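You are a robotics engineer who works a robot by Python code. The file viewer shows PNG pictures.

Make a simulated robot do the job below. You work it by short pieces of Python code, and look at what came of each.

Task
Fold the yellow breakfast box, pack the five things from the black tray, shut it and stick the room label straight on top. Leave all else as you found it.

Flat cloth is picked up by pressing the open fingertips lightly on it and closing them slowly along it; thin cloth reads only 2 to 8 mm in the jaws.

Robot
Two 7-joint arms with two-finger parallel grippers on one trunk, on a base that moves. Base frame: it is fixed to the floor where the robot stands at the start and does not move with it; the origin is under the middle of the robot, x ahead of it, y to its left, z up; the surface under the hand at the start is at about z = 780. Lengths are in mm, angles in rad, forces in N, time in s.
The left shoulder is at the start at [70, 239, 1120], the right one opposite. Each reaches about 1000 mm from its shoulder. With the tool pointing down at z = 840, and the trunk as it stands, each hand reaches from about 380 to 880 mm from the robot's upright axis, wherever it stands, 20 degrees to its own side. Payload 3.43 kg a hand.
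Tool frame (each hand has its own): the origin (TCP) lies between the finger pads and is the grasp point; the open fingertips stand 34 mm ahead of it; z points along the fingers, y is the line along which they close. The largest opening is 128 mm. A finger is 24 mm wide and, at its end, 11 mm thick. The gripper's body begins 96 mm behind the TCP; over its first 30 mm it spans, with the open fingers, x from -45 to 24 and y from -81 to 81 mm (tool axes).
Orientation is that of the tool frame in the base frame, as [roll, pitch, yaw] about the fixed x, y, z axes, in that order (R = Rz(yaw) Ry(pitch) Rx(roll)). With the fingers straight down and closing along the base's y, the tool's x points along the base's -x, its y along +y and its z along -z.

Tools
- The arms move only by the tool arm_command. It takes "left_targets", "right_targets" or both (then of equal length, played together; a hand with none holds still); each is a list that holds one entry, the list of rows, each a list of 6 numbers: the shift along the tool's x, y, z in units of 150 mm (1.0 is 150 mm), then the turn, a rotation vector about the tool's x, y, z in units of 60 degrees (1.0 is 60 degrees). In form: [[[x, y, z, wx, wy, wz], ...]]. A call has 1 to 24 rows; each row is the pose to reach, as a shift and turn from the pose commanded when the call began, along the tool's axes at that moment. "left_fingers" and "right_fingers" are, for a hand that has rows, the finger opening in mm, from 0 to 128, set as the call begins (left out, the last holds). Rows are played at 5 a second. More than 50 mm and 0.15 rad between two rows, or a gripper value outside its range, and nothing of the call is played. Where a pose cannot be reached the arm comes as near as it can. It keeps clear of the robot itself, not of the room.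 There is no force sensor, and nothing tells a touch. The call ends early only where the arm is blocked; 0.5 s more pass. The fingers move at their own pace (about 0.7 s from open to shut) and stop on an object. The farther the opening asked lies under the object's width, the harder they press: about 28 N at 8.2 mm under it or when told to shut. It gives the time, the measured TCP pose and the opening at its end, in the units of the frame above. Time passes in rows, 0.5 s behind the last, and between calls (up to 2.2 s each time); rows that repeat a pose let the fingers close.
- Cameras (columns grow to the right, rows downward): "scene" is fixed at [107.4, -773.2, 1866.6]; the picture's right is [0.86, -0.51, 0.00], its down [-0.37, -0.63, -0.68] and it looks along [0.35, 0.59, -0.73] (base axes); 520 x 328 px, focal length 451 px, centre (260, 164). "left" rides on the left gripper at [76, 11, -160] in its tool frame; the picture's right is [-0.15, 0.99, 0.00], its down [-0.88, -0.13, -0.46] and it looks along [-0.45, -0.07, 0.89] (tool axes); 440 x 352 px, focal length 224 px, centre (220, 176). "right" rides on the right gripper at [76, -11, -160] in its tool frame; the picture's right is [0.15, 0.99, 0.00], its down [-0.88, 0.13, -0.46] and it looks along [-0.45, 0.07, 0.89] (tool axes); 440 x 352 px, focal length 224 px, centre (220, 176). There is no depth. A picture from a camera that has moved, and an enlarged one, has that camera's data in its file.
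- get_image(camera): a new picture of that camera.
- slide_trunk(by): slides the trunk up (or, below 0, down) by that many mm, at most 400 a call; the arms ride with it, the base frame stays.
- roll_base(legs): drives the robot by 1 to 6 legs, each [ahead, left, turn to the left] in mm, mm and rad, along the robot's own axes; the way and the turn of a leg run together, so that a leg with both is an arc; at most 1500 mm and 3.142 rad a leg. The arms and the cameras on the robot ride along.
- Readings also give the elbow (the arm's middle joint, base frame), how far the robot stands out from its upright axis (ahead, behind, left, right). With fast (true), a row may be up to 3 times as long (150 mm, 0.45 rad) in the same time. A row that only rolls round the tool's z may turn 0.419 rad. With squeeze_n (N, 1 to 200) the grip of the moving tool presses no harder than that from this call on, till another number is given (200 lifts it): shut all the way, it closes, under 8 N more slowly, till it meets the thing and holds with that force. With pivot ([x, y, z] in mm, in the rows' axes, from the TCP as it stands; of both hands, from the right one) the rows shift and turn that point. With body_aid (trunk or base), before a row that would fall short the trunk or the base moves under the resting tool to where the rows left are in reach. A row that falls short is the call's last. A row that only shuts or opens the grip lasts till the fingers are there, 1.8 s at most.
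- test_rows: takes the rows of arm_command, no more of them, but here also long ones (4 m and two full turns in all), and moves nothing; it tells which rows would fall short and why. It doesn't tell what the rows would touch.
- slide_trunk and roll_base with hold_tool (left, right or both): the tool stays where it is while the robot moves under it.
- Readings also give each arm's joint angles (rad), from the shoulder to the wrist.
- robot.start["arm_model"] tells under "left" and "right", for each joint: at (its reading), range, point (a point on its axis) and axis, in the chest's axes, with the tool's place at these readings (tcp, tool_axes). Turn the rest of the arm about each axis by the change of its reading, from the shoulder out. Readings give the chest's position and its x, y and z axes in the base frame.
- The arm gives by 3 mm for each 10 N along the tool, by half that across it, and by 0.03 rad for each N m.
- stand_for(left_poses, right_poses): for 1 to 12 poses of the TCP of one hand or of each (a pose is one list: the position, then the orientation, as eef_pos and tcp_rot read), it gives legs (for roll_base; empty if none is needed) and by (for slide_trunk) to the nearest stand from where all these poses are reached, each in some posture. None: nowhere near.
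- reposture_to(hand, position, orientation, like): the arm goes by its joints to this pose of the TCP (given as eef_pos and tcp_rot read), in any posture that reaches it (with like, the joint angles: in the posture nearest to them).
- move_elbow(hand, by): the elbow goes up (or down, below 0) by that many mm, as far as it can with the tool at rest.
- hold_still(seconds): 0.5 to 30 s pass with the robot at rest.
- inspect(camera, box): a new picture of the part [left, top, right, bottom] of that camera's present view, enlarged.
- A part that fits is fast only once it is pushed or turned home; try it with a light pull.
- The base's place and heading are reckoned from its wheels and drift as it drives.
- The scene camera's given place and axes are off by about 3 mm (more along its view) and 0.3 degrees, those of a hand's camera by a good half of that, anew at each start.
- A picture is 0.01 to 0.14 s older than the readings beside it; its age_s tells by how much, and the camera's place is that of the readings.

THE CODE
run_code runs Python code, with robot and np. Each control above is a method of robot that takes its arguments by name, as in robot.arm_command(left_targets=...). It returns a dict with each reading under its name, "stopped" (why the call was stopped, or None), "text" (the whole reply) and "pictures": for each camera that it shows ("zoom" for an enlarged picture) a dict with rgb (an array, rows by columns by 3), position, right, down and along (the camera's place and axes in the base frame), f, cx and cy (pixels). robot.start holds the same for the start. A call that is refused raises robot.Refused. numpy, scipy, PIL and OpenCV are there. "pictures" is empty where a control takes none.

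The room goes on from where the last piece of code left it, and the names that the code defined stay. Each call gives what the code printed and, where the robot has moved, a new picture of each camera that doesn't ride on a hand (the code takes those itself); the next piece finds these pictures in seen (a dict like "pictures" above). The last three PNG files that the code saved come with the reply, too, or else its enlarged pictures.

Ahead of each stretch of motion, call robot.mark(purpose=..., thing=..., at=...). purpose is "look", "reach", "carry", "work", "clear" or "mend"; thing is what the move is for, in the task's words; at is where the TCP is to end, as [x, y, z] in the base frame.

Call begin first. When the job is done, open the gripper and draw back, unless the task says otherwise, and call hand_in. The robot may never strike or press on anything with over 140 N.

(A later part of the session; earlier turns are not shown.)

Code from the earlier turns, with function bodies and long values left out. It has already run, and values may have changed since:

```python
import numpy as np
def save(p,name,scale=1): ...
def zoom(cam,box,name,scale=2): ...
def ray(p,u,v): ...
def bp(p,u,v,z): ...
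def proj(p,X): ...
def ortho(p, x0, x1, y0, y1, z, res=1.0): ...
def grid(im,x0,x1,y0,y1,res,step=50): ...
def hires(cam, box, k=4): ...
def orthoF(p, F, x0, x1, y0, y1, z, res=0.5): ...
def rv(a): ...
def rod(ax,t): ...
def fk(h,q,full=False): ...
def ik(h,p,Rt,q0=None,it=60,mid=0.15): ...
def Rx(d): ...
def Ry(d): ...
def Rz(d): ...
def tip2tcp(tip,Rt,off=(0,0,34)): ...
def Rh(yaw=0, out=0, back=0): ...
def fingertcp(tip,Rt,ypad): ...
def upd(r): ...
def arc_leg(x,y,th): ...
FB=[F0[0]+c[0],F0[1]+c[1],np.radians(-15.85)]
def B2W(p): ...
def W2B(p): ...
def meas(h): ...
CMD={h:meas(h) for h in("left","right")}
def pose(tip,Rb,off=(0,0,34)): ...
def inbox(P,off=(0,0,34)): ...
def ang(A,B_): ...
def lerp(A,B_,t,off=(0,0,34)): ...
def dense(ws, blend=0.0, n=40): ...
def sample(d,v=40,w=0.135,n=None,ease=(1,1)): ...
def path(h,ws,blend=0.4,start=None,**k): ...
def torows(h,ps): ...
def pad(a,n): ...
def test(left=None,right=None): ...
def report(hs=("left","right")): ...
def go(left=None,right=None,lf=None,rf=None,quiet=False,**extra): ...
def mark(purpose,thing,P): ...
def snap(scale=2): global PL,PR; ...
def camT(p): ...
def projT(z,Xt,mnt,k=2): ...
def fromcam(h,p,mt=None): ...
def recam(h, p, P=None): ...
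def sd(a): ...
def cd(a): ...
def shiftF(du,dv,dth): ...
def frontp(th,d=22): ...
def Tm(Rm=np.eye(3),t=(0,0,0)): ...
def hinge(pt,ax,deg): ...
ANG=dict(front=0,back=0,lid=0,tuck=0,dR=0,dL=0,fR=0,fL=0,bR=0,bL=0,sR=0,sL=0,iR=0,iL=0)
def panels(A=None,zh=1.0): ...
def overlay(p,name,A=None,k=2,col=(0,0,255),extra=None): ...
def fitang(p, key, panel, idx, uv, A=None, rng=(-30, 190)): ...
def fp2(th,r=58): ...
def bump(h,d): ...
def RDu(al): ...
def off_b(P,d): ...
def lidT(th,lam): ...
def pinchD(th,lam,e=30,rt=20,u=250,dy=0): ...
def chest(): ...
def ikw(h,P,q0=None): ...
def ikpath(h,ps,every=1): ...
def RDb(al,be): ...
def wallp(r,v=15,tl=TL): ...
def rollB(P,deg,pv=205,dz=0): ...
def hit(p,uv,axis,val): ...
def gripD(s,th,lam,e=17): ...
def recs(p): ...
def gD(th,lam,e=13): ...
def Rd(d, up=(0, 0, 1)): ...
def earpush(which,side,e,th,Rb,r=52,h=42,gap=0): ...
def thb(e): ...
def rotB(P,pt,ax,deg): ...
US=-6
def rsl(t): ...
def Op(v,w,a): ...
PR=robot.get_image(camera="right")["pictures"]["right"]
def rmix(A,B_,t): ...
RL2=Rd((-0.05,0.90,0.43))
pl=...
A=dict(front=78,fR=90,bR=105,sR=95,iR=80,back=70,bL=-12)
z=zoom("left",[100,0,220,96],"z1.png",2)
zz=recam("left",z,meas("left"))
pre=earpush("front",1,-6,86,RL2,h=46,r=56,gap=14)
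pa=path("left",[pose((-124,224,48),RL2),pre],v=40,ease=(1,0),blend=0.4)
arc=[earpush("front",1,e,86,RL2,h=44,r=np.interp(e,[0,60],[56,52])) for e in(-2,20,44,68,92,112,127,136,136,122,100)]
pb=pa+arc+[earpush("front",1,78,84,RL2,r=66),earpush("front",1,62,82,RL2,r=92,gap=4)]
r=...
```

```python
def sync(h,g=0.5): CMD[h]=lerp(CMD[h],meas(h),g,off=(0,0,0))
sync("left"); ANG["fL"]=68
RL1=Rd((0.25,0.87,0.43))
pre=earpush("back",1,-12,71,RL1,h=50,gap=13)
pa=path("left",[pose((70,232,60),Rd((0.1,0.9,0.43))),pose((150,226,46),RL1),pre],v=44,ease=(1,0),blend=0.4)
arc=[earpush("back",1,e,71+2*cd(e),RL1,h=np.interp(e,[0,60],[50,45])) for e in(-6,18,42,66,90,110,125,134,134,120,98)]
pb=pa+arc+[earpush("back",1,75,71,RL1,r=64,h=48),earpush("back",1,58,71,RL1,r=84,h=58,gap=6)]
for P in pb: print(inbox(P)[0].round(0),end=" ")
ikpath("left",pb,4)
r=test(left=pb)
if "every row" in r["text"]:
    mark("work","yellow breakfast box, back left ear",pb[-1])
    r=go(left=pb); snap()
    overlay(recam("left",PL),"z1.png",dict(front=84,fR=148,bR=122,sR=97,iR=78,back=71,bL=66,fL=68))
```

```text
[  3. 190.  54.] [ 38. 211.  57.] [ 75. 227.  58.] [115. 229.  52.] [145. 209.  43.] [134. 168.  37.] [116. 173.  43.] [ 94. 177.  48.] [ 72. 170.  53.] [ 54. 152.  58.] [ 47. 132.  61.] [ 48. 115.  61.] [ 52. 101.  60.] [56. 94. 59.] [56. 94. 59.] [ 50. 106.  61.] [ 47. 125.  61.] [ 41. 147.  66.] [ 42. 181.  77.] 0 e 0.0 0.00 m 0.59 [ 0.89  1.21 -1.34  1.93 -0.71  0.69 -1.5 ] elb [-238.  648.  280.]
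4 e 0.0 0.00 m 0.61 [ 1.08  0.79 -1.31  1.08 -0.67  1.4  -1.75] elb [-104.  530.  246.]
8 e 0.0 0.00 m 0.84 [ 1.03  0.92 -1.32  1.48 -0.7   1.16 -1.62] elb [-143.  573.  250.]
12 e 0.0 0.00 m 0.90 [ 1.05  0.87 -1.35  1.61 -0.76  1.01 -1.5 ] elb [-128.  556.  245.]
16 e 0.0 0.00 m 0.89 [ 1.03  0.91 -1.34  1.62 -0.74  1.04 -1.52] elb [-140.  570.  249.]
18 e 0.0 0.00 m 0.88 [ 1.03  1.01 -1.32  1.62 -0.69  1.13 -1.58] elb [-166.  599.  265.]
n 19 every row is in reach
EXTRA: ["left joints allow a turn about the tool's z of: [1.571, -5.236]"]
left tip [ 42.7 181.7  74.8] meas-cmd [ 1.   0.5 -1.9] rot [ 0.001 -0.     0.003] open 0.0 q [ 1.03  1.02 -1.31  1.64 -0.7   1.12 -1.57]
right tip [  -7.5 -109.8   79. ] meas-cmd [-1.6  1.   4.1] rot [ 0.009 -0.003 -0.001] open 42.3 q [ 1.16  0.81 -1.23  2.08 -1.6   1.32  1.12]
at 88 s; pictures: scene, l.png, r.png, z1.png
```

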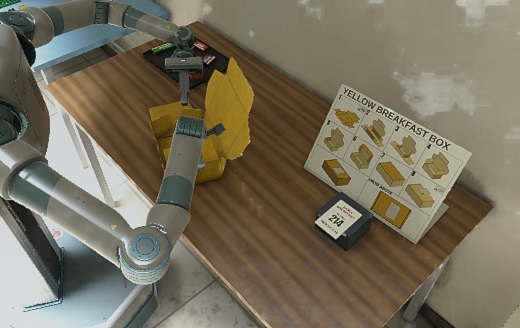

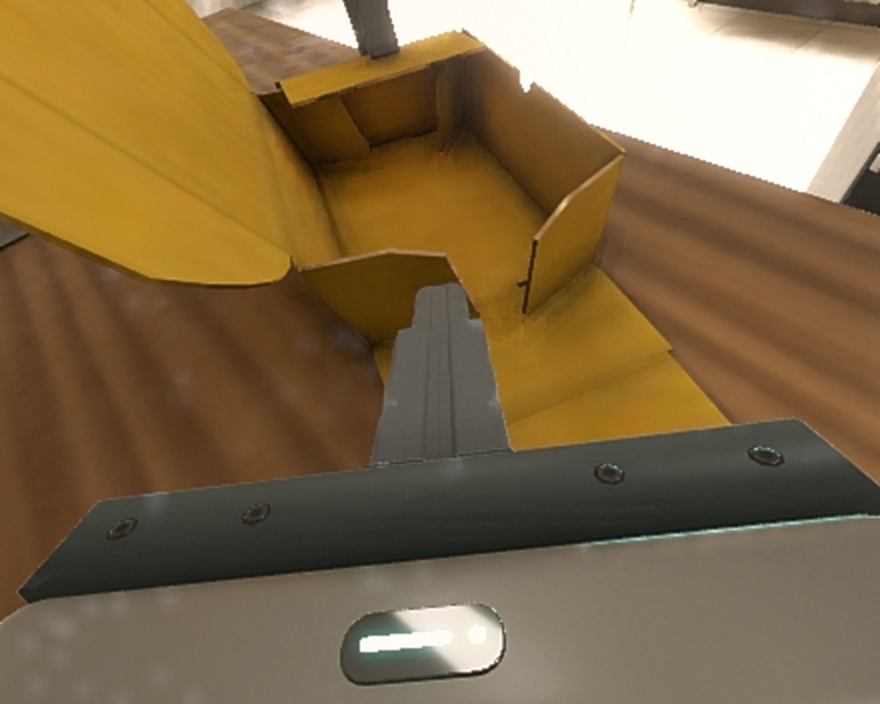

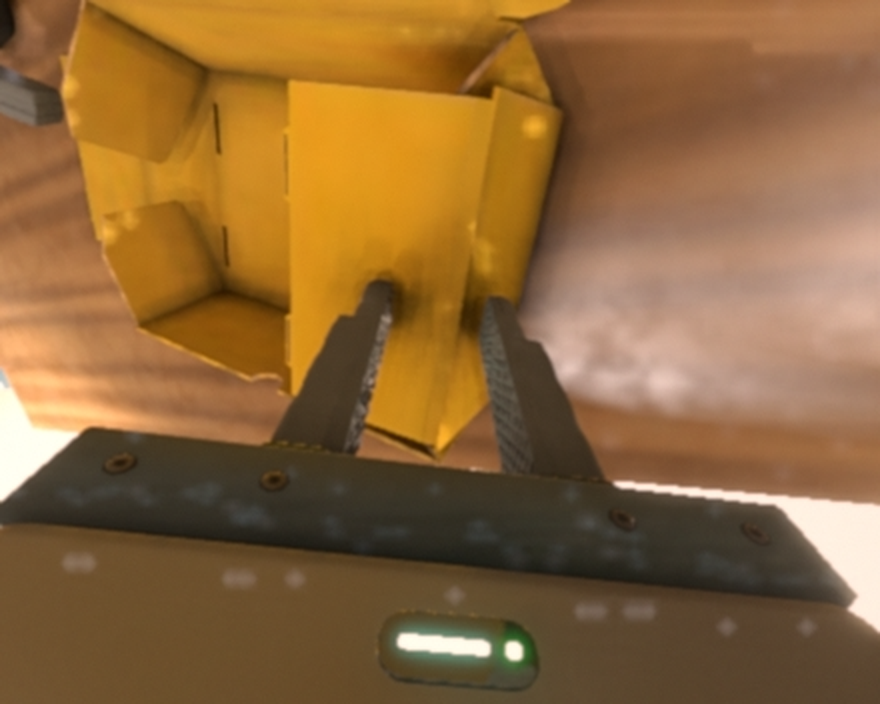

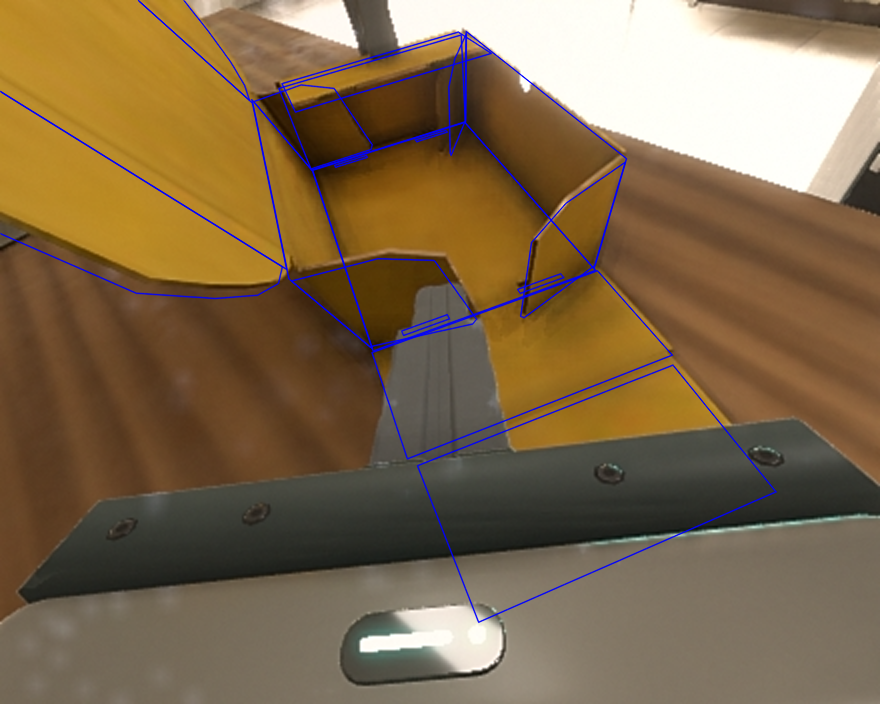

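```python
sync("left",0.4); ANG.update(bL=66)
RH5=Rh(90,0,2)
pl=path("left",[pose((22,185,122),rmix(RL1,RH5,0.4)),pose((6,142,104),RH5)],v=36,blend=0.45)
ikpath("left",pl,4); test(left=pl)
mark("reach","yellow breakfast box, left ears",pl[-1])
r=go(left=pl,lf=104); snap()
A=dict(front=85,fR=145,bR=120,sR=97,iR=80,back=75,bL=66,fL=68)
overlay(recam("left",PL),"z1.png",A)
overlay(recam("right",PR,meas("right")),"z2.png",A)
```

```text
0 e 0.0 0.00 m 0.84 [ 1.07  1.03 -1.33  1.68 -0.76  1.09 -1.49] elb [-166.  605.  278.]
4 e 0.0 0.00 m 0.49 [ 1.42  1.04 -1.51  2.02 -1.27  1.09 -0.74] elb [-143.  604.  355.]
8 e 0.0 0.00 m 0.37 [ 1.61  0.74 -1.67  2.14 -1.59  1.38 -0.11] elb [-58. 511. 400.]
10 e 0.0 0.00 m 0.38 [ 1.63  0.65 -1.7   2.14 -1.61  1.47 -0.  ] elb [-38. 477. 409.]
n 11 every row is in reach
EXTRA: ["left joints allow a turn about the tool's z of: [2.967, -2.967]"]
left tip [  7.  139.3 103.6] meas-cmd [ 0.8 -2.7 -0.4] rot [-0.002 -0.005 -0.002] open 104.3 q [ 1.66  0.65 -1.71  2.15 -1.6   1.46  0.01]
right tip [  -7.5 -110.1   78.7] meas-cmd [-1.6  0.7  3.8] rot [ 0.009 -0.005 -0.001] open 42.4 q [ 1.17  0.81 -1.23  2.09 -1.6   1.32  1.12]
at 91 s; pictures: scene, r.png, z1.png, z2.png
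```

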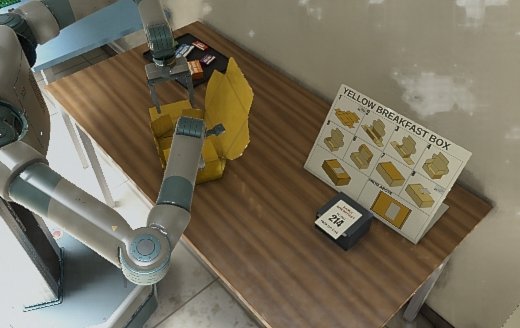

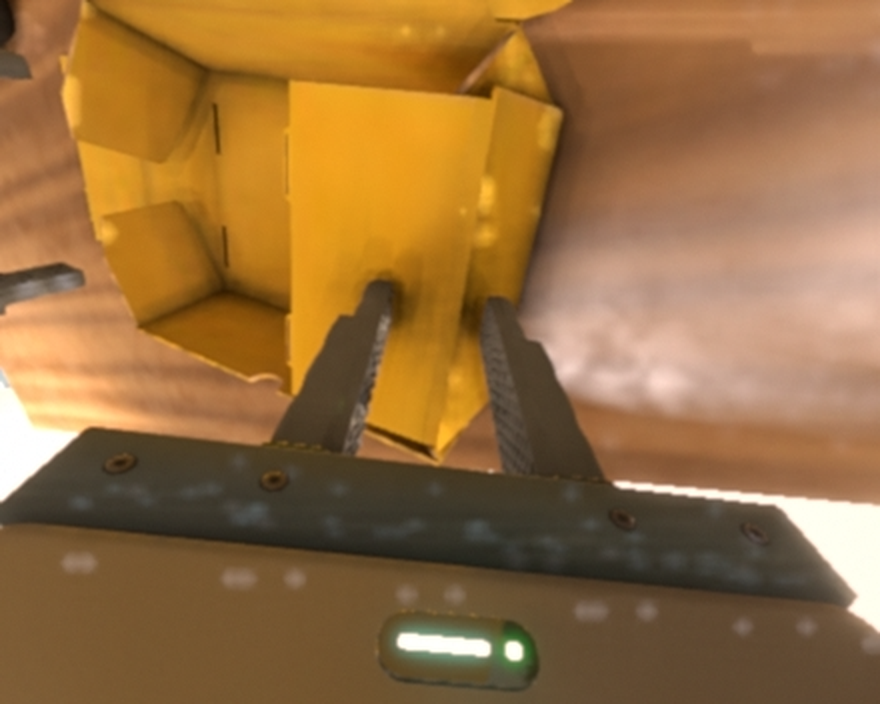

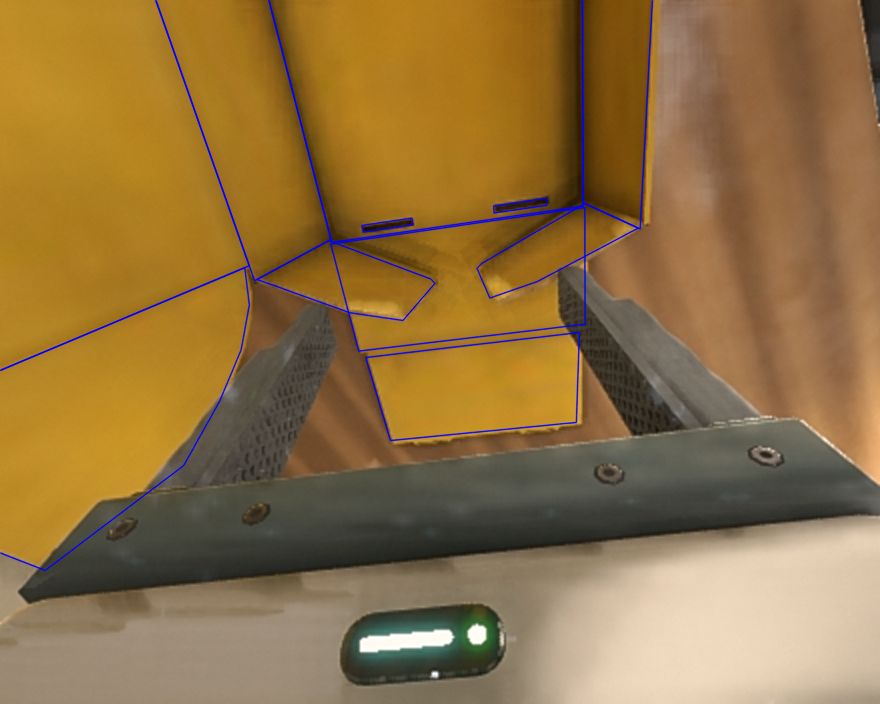

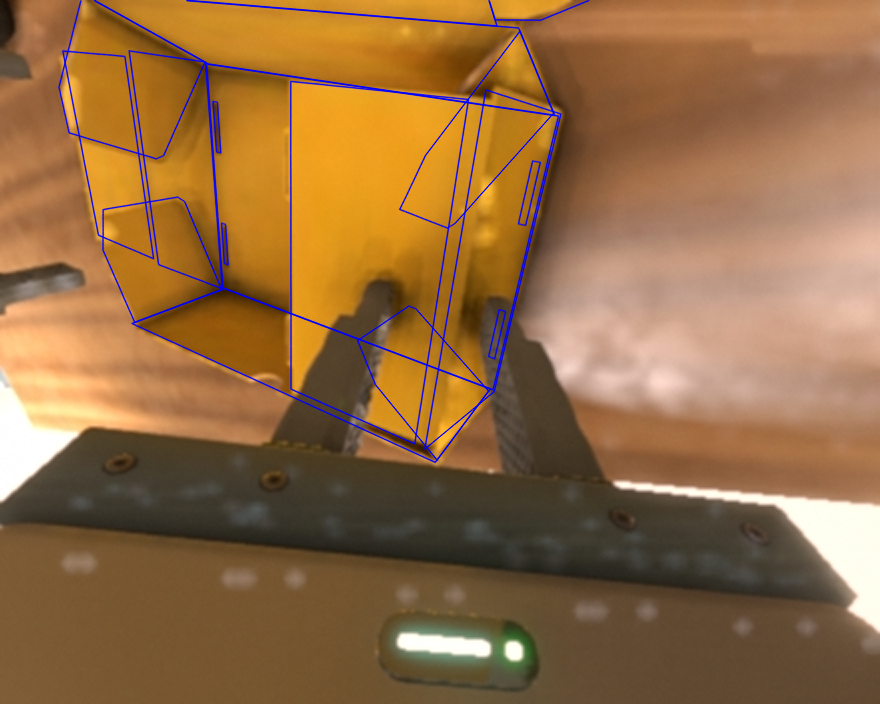

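```python
sync("left",0.4)
pl=[pose((6,142,92),Rh(90,0,2.7)),pose((6,142,83),Rh(90,0,2.7)),pose((6,142,79),Rh(90,0,2.7))]
cr=CMD["right"]
pr=[cr,cr,off_b(cr,(0,-2,1.5)),off_b(cr,(0,-6,2.5)),off_b(cr,(0,-8,3))]
mark("mend","yellow breakfast box, left ears",pl[-1])
r=go(left=pl,right=pr)
pl=[pose((3,141.5,75.5),Rh(90,0,1.2)),pose((1,141.5,73),Rh(90,0,0))]
r=go(left=pl,lf=72); snap()
A=dict(front=90,fR=90,bR=90,sR=89,iR=88,back=90,bL=66,fL=68)
overlay(recam("left",PL,meas("left")),"z1.png",A)
overlay(recam("right",PR,meas("right")),"z2.png",A)
```

```text
EXTRA: ["left joints allow a turn about the tool's z of: [2.967, -2.967]", "right joints allow a turn about the tool's z of: [1.92, -4.014]"]
left tip [  6.6 143.   83.4] meas-cmd [0.8 1.1 4.4] rot [-0.004  0.006  0.001] open 103.9 q [ 1.62  0.66 -1.73  2.15 -1.65  1.44  0.02]
right tip [  -8.  -116.9   79. ] meas-cmd [-2.3  2.1  1.2] rot [ 0.006 -0.005 -0.005] open 42.4 q [ 1.17  0.82 -1.22  2.09 -1.59  1.32  1.11]
EXTRA: ["left joints allow a turn about the tool's z of: [2.967, -2.967]"]
left tip [  1.4 141.6  77.9] meas-cmd [0.1 0.1 4.9] rot [ 0.001 -0.01  -0.002] open 71.0 q [ 1.61  0.65 -1.73  2.14 -1.63  1.44  0.  ]
right tip [  -7.4 -116.9   79.2] meas-cmd [-1.7  2.2  1.4] rot [ 0.002 -0.004 -0.007] open 42.1 q [ 1.17  0.82 -1.22  2.09 -1.6   1.33  1.11]
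at 93 s; pictures: scene, r.png, z1.png, z2.png
```

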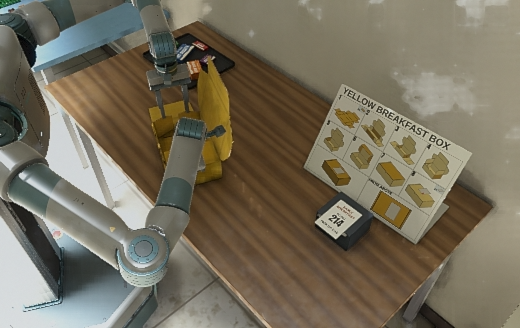

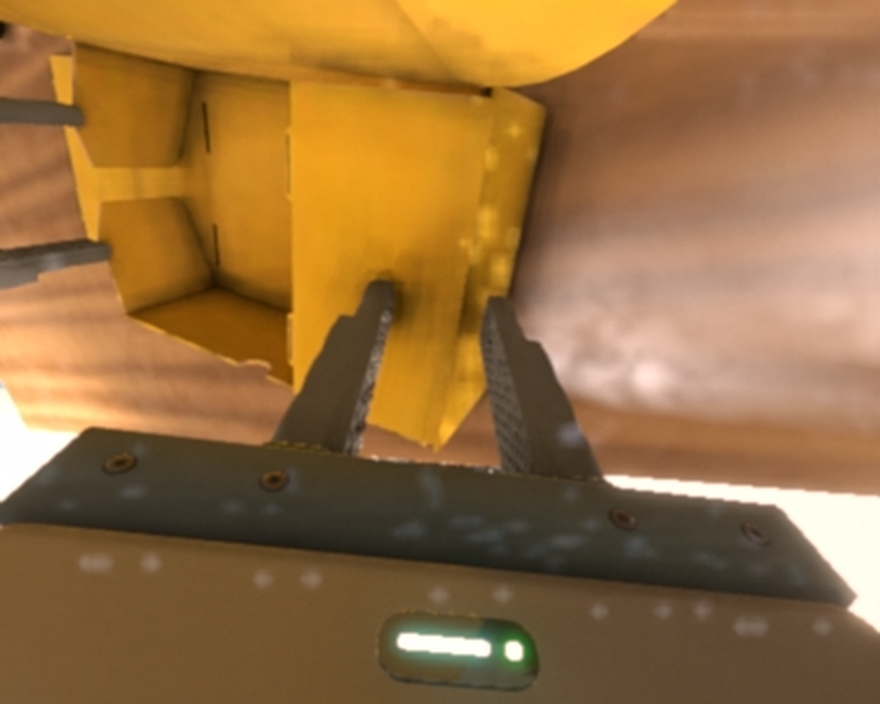

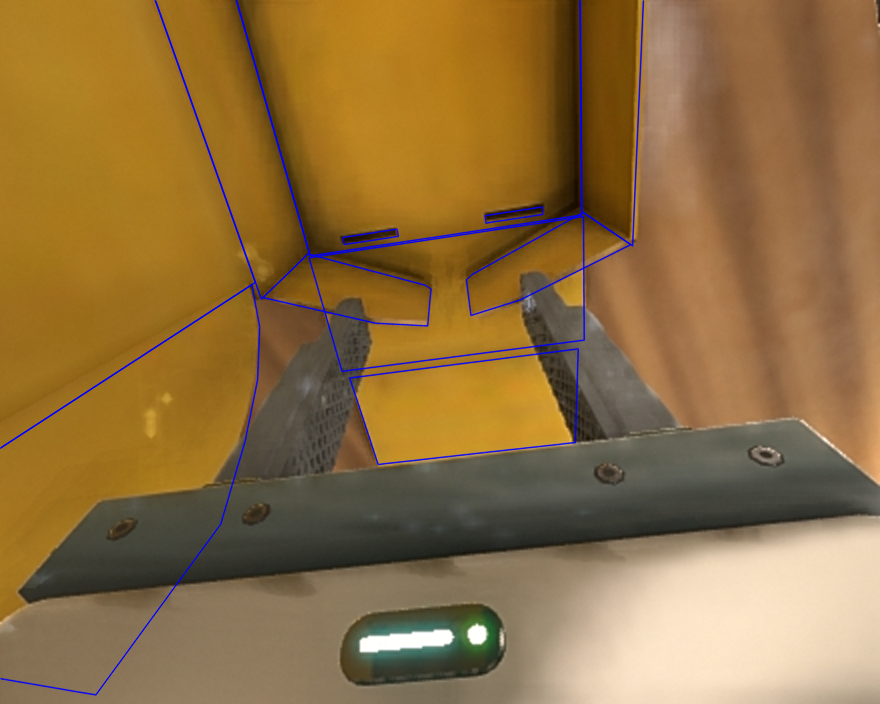

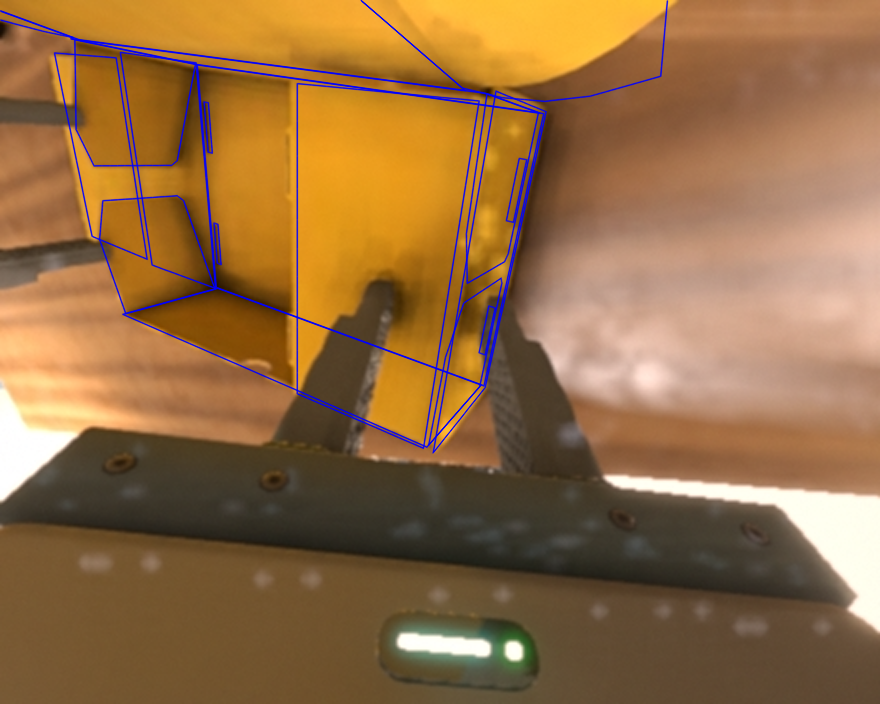

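```python
z=zoom("right",[130,10,290,110],"z1.png",2)
z=zoom("right",[110,150,270,240],"z2.png",2)
z=zoom("scene",[150,60,260,200],"z3.png",2)
```

```text
at 93 s; pictures: z1.png, z2.png, z3.png
```

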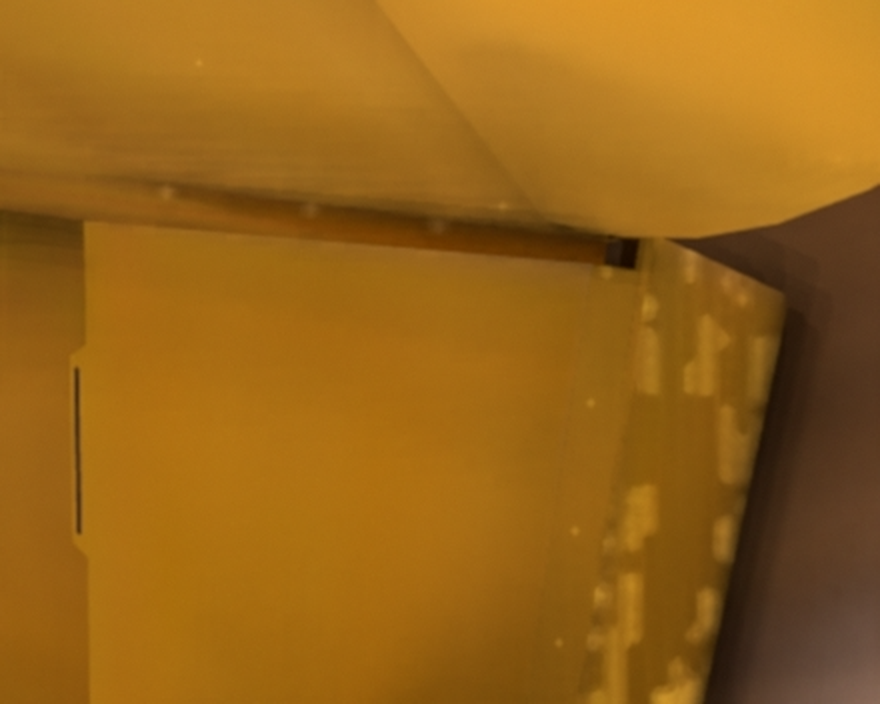

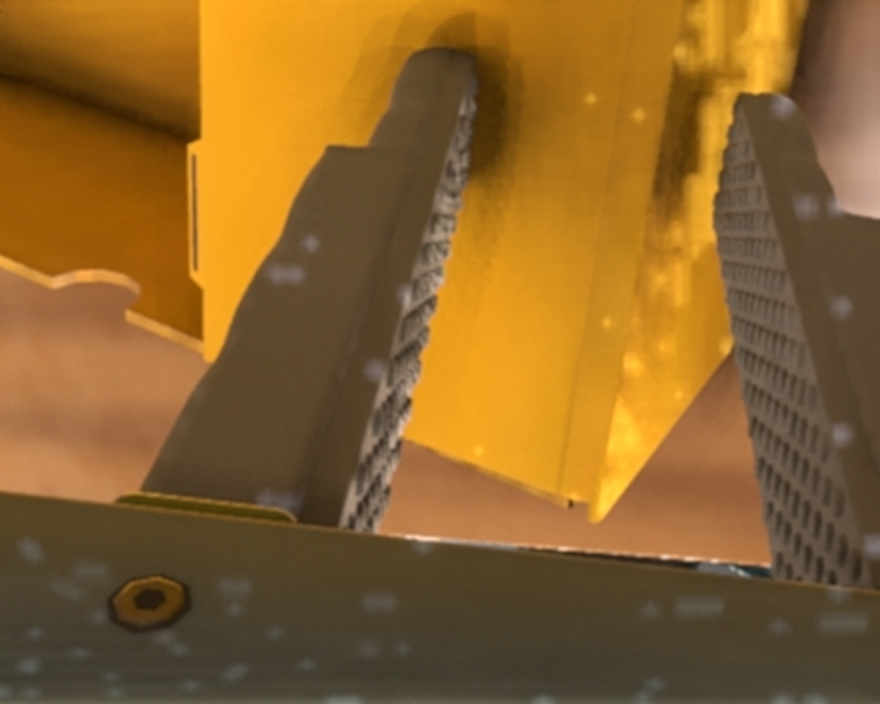

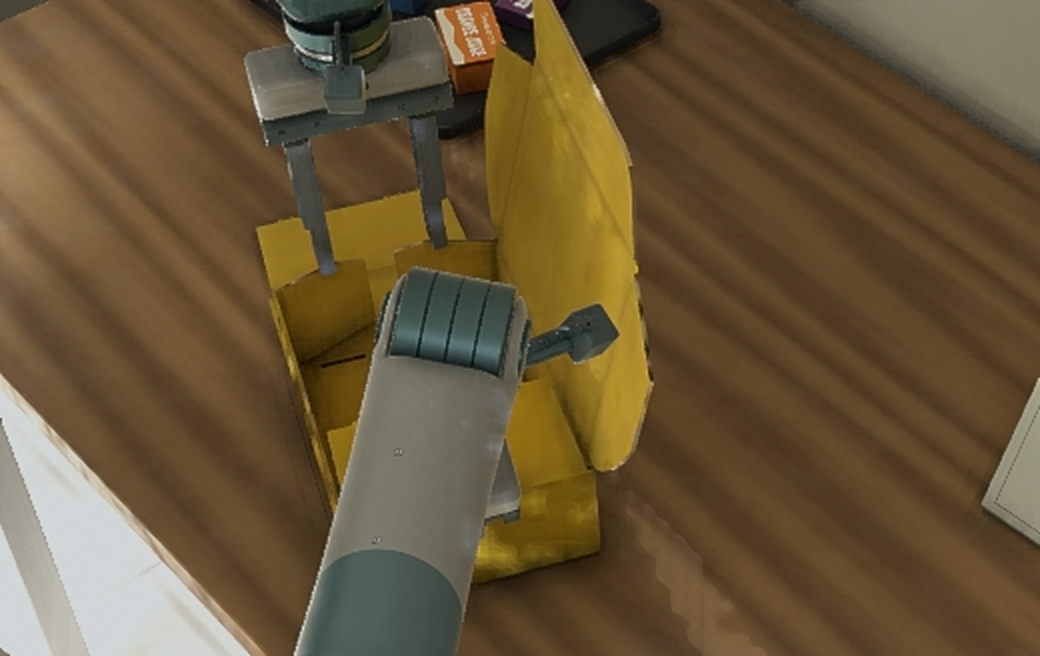

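```python
offI=(0,-21,34)
def Ip(v,w,a,b=0): return pose((US,v,w),Ry(-b)@RDu(a),offI)
print(inbox(CMD["right"],offI)[0].round(1),inbox(meas("right"),offI)[0].round(1))
pr=[Ip(-100.5,82,23,1),Ip(-101.5,74,18,3),Ip(-103,67,14,4)]
mark("work","yellow breakfast box, right inner wall",pr[-1])
r=go(right=pr); snap()
overlay(recam("right",PR,meas("right")),"z2.png",dict(A,iR=132))
```

```text
[  -6.  -100.3   86.9] [ -7.3 -98.   88.4]
EXTRA: ["right joints allow a turn about the tool's z of: [1.745, -4.189]"]
left tip [  1.2 141.5  77.8] meas-cmd [-0.   0.1  4.8] rot [-0.001 -0.005 -0.001] open 71.0 q [ 1.61  0.65 -1.73  2.14 -1.62  1.44  0.  ]
right tip [  -6.6 -119.7   65. ] meas-cmd [-1.1  3.4  3. ] rot [ 0.009 -0.003 -0.011] open 42.2 q [ 1.23  0.74 -1.31  2.15 -1.77  1.46  1.27]
at 94 s; pictures: scene, l.png, r.png, z2.png
```

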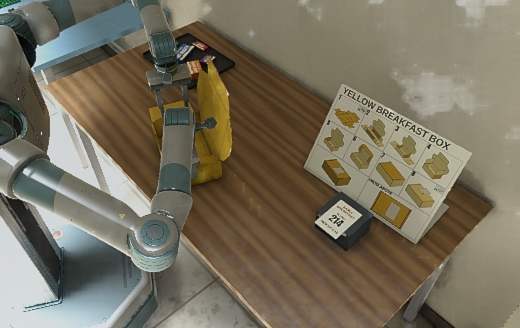

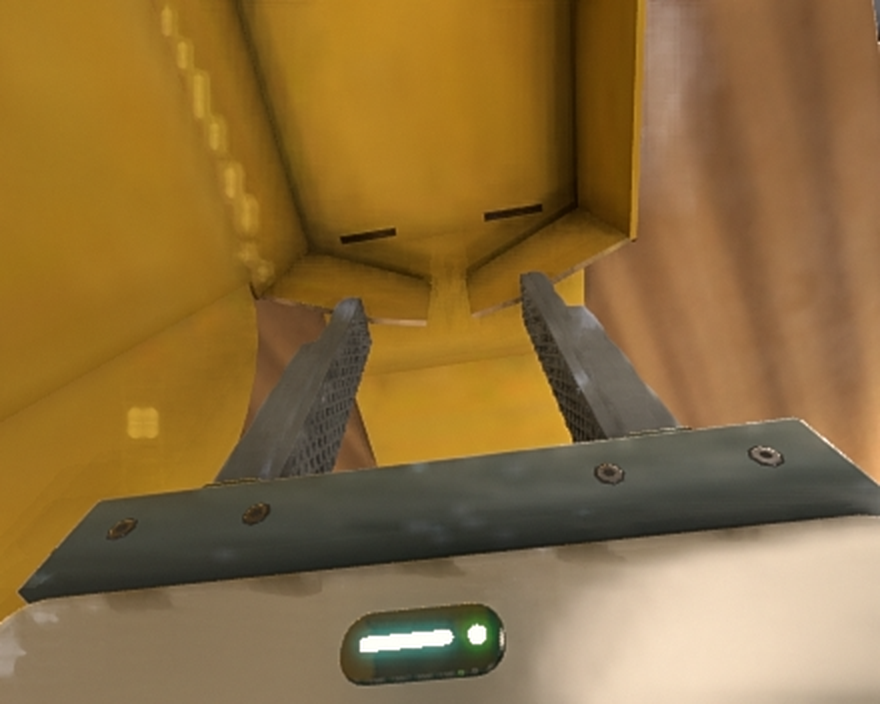

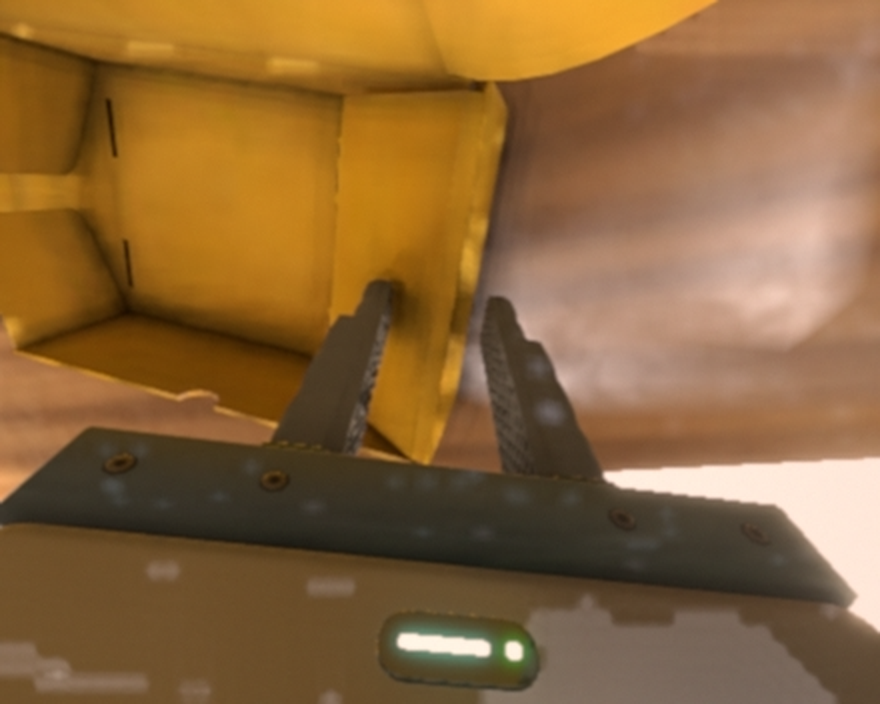

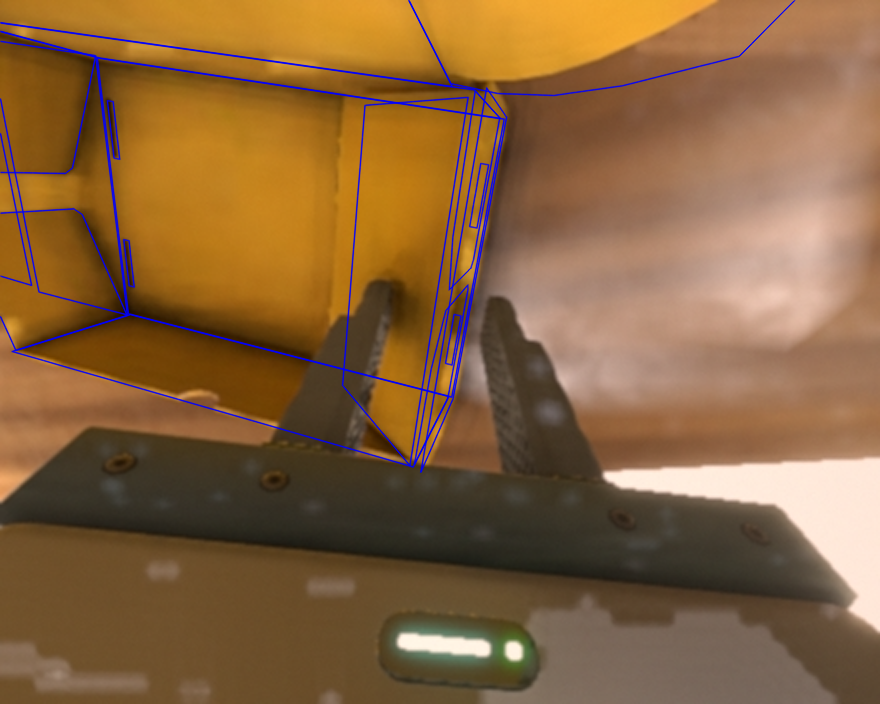

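```python
pr=[Ip(-103,60,9,5),Ip(-102.5,51,4,5),Ip(-102,44,1,5)]
mark("work","yellow breakfast box, right inner wall",Ip(-102,24,0,5))
r=go(right=pr)
e=rod((0,0,1),-FB[2])@(meas("right")[0]-CMD["right"][0])
if e[2]<6:
    r=go(right=[Ip(-102,35,0,5),Ip(-102,26,0,5),Ip(-102,22,0,5)])
snap()
overlay(recam("right",PR,meas("right")),"z2.png",dict(A,iR=160))
```

```text
EXTRA: ["right joints allow a turn about the tool's z of: [1.745, -4.538]"]
left tip [  1.1 141.6  77.8] meas-cmd [-0.   0.2  4.8] rot [-0.001 -0.005 -0.001] open 71.0 q [ 1.61  0.65 -1.73  2.14 -1.63  1.44  0.  ]
right tip [  -6.8 -121.4   43.9] meas-cmd [-1.   1.6  0.3] rot [ 0.001 -0.005 -0.007] open 41.9 q [ 1.28  0.61 -1.43  2.14 -1.88  1.64  1.41]
EXTRA: ["right joints allow a turn about the tool's z of: [1.745, -4.538]"]
left tip [  1.1 141.6  77.8] meas-cmd [-0.   0.2  4.8] rot [-0.001 -0.005 -0.001] open 71.0 q [ 1.61  0.65 -1.73  2.14 -1.63  1.44  0.  ]
right tip [  -7.4 -122.    22. ] meas-cmd [-1.4  0.9  0. ] rot [ 0.003  0.    -0.007] open 42.3 q [ 1.25  0.6  -1.45  2.12 -1.92  1.63  1.41]
at 97 s; pictures: scene, l.png, r.png, z2.png
```

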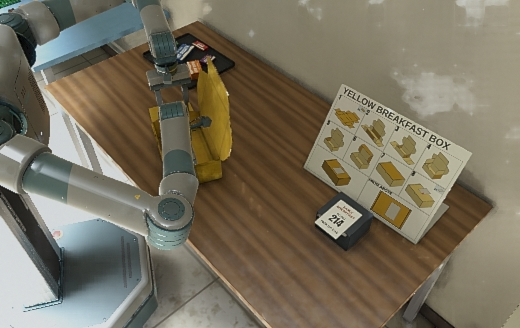

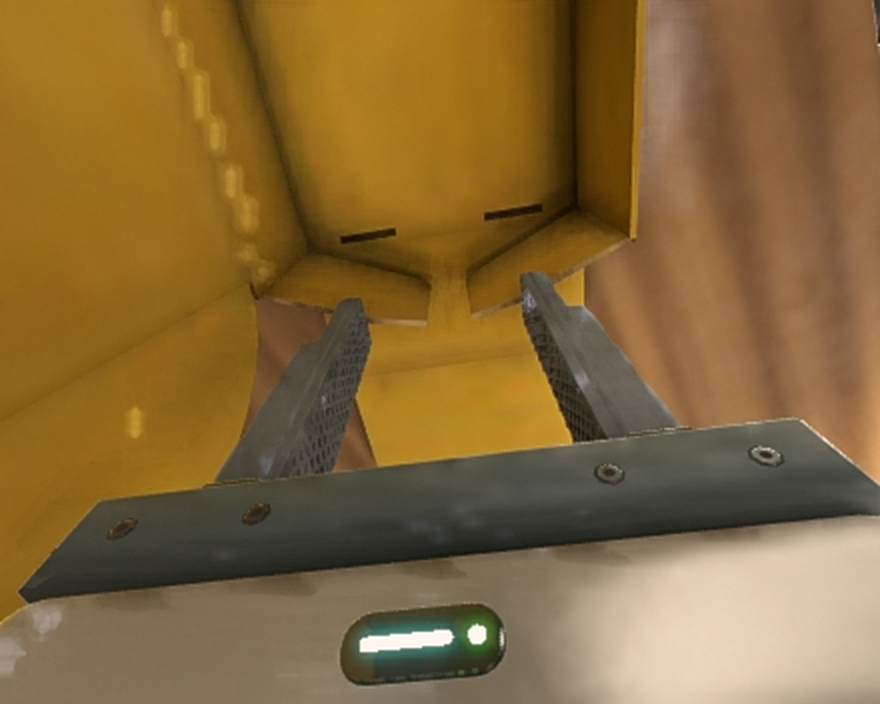

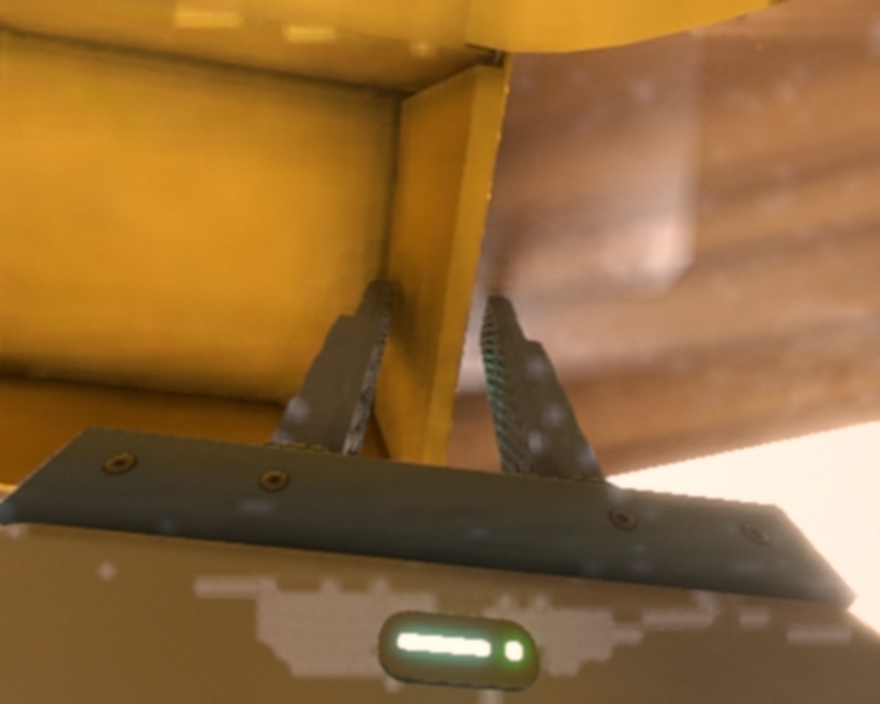

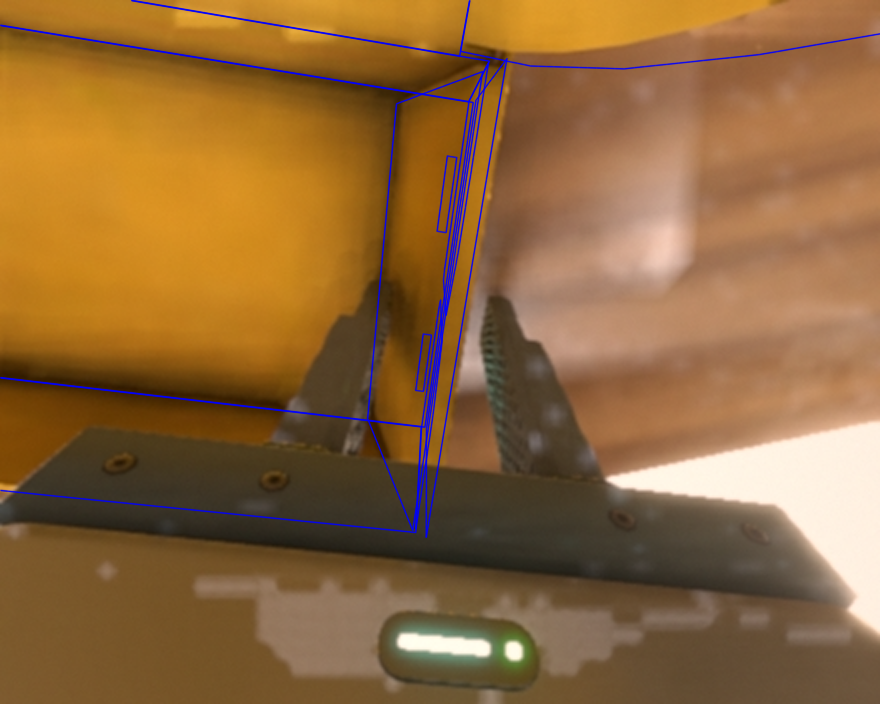

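```python
PW=pose((US,-123,22),Ry(-5)@RDu(0))
mark("work","yellow breakfast box, right inner wall",PW)
r=go(right=[PW],rf=0); print(r["text"][-600:]); snap()
```

```text
EXTRA: ["right joints allow a turn about the tool's z of: [1.745, -4.538]"]
left tip [  1.4 141.2  75.3] meas-cmd [ 0.4 -0.4  2.3] rot [ 0.002 -0.001 -0.001] open 71.5 q [ 1.61  0.65 -1.73  2.13 -1.62  1.44 -0.  ]
right tip [  -9.2 -125.2   23.7] meas-cmd [-3.3 -2.1  1.7] rot [-0.004 -0.004 -0.002] open 8.6 q [ 1.25  0.6  -1.45  2.12 -1.92  1.64  1.4 ]
1.731, 2.133, -1.625, 1.438, -0.003]
left_elbow: [487.9, 711.6, 1177.0]
right_eef_pos: [393.8, 119.8, 837.6]
right_tcp_rot: [3.138, -0.091, -0.198]
right_opening: 8.6
right_joint angles: [1.255, 0.604, -1.454, 2.122, -1.92, 1.639, 1.403]
right_elbow: [222.3, -178.4, 1055.6]
right joints allow a turn about the tool's z of: [1.745, -4.538]
trunk travel left (down, up): [-648.0, 292.0]
robot x, y, heading: [-56.7, 377.5, -0.283]
stands out: [589.0, 299.0, 545.0, 527.0]
chest position: [-53.1, 375.8, 1166.5]
chest axes: [[0.9608, -0.2773, -0.0026], [0.2773, 0.9608, 0.0005], [0.0024, -0.0012, 1.0]]
at 97 s; pictures: scene, l.png, r.png
```

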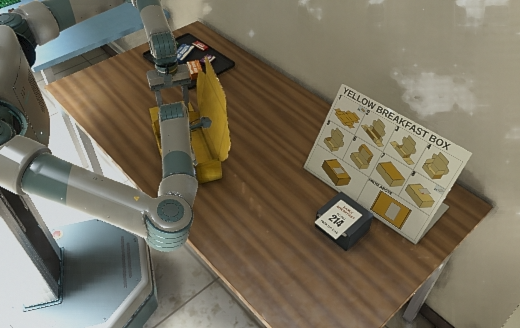

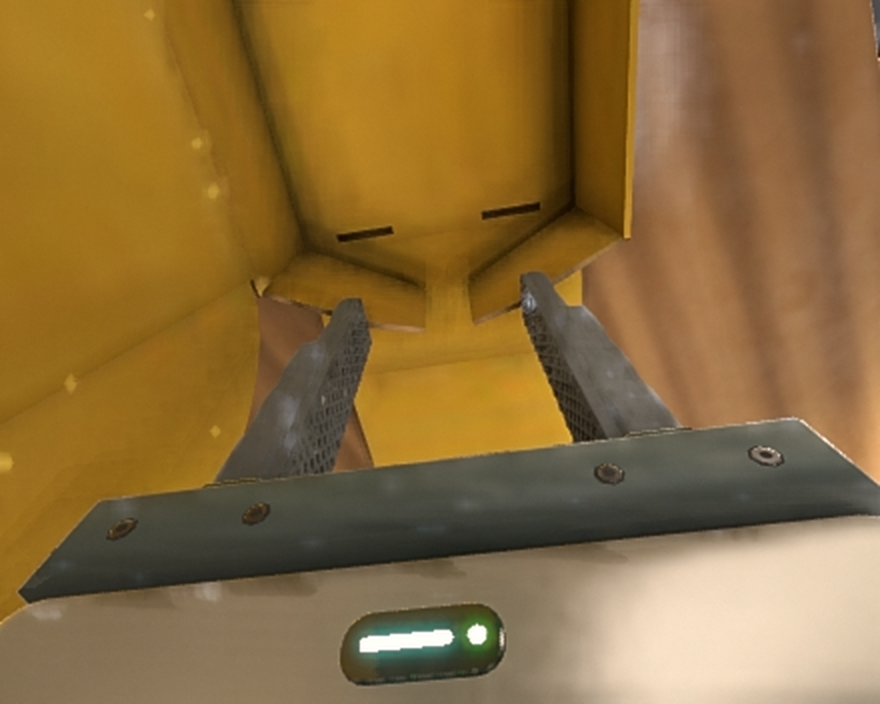

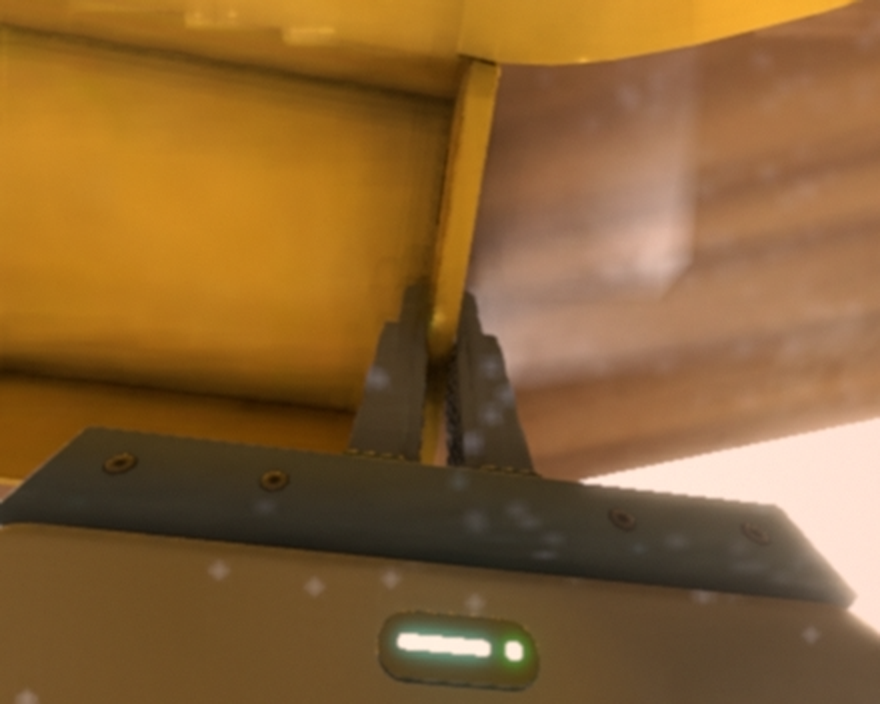

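```python
print([k for k in r.keys()])
z0=zoom("right",[190,10,280,200],"z1.png",2)
pr=[off_b(PW,(0,-1,-4)),off_b(PW,(0,-1,-8))]
mark("work","yellow breakfast box, right inner wall",pr[-1])
r=go(right=pr); print([k for k in r.keys() if k not in robot.start])
z1=zoom("right",[190,10,280,200],"z2.png",2)
```

```text
['stopped', 'text', 'time_s', 'left_eef_pos', 'left_tcp_rot', 'left_opening', 'left_joint angles', 'left_elbow', 'right_eef_pos', 'right_tcp_rot', 'right_opening', 'right_joint angles', 'right_elbow', "right joints allow a turn about the tool's z of", 'trunk travel left (down, up)', 'robot x, y, heading', 'stands out', 'chest position', 'chest axes', 'pictures']
EXTRA: ["right joints allow a turn about the tool's z of: [1.745, -4.538]"]
left tip [  1.4 141.1  75.3] meas-cmd [ 0.3 -0.4  2.3] rot [-0.    -0.003 -0.001] open 71.5 q [ 1.6   0.65 -1.73  2.13 -1.63  1.44 -0.01]
right tip [  -9.2 -125.3   23.6] meas-cmd [-3.3 -1.1  9.6] rot [-0.006 -0.004 -0.003] open 8.6 q [ 1.25  0.6  -1.45  2.12 -1.92  1.64  1.4 ]
["right joints allow a turn about the tool's z of"]
at 98 s; pictures: scene, z1.png, z2.png
```

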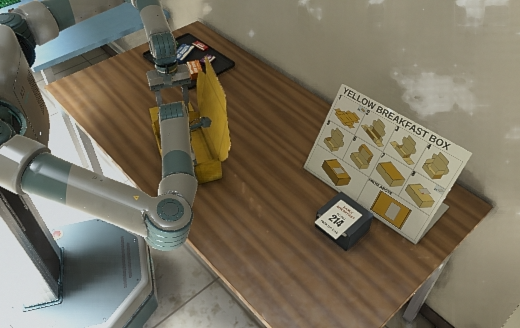

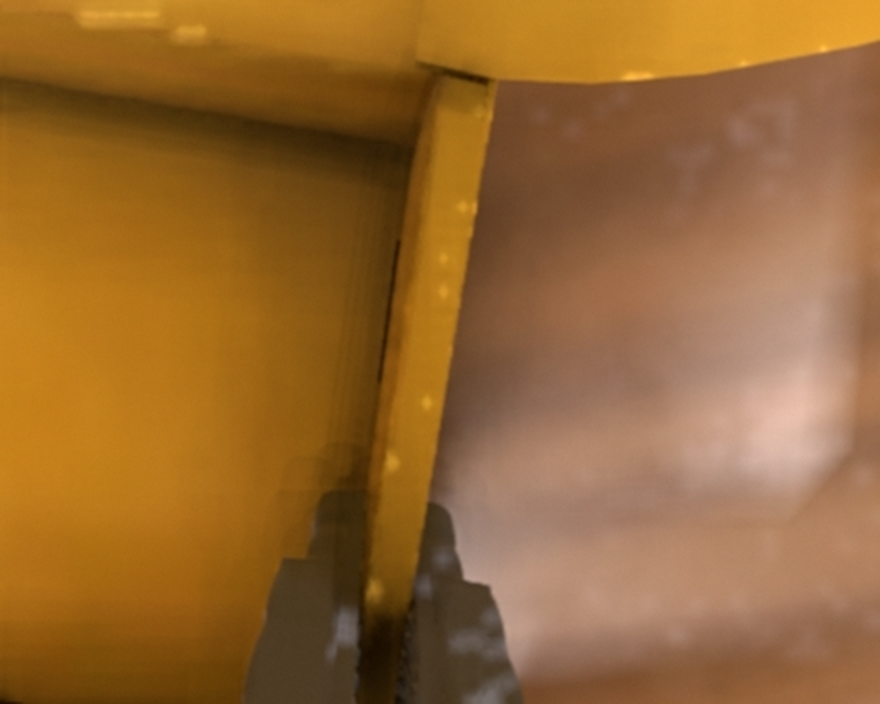

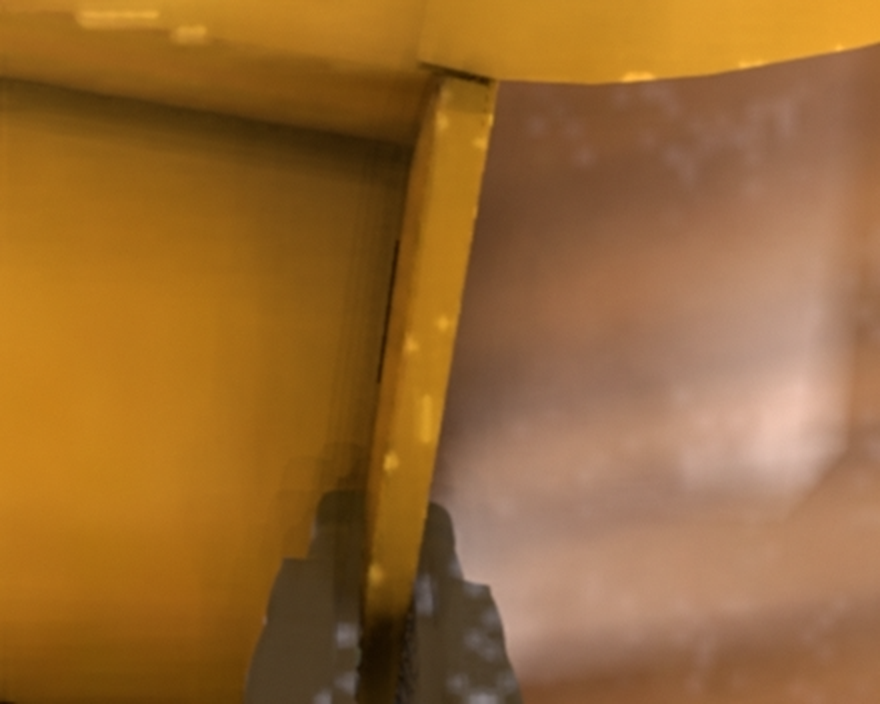

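```python
PW=pose((US-2,-125,23),Ry(-5)@RDu(0))
mark("work","yellow breakfast box, right inner wall",PW)
r=go(right=[PW,PW],rf=34)
snap()
z1=zoom("right",[170,10,290,220],"z2.png",2)
```

```text
EXTRA: ["right joints allow a turn about the tool's z of: [1.745, -4.538]"]
left tip [  1.5 141.4  75.2] meas-cmd [ 0.4 -0.1  2.2] rot [-0.    -0.001 -0.001] open 71.5 q [ 1.61  0.65 -1.73  2.13 -1.62  1.44 -0.  ]
right tip [ -10.5 -125.3   22.1] meas-cmd [-2.5 -0.1 -0.9] rot [-0.004 -0.002 -0.   ] open 33.5 q [ 1.25  0.6  -1.46  2.13 -1.92  1.64  1.41]
at 100 s; pictures: scene, l.png, r.png, z2.png
```

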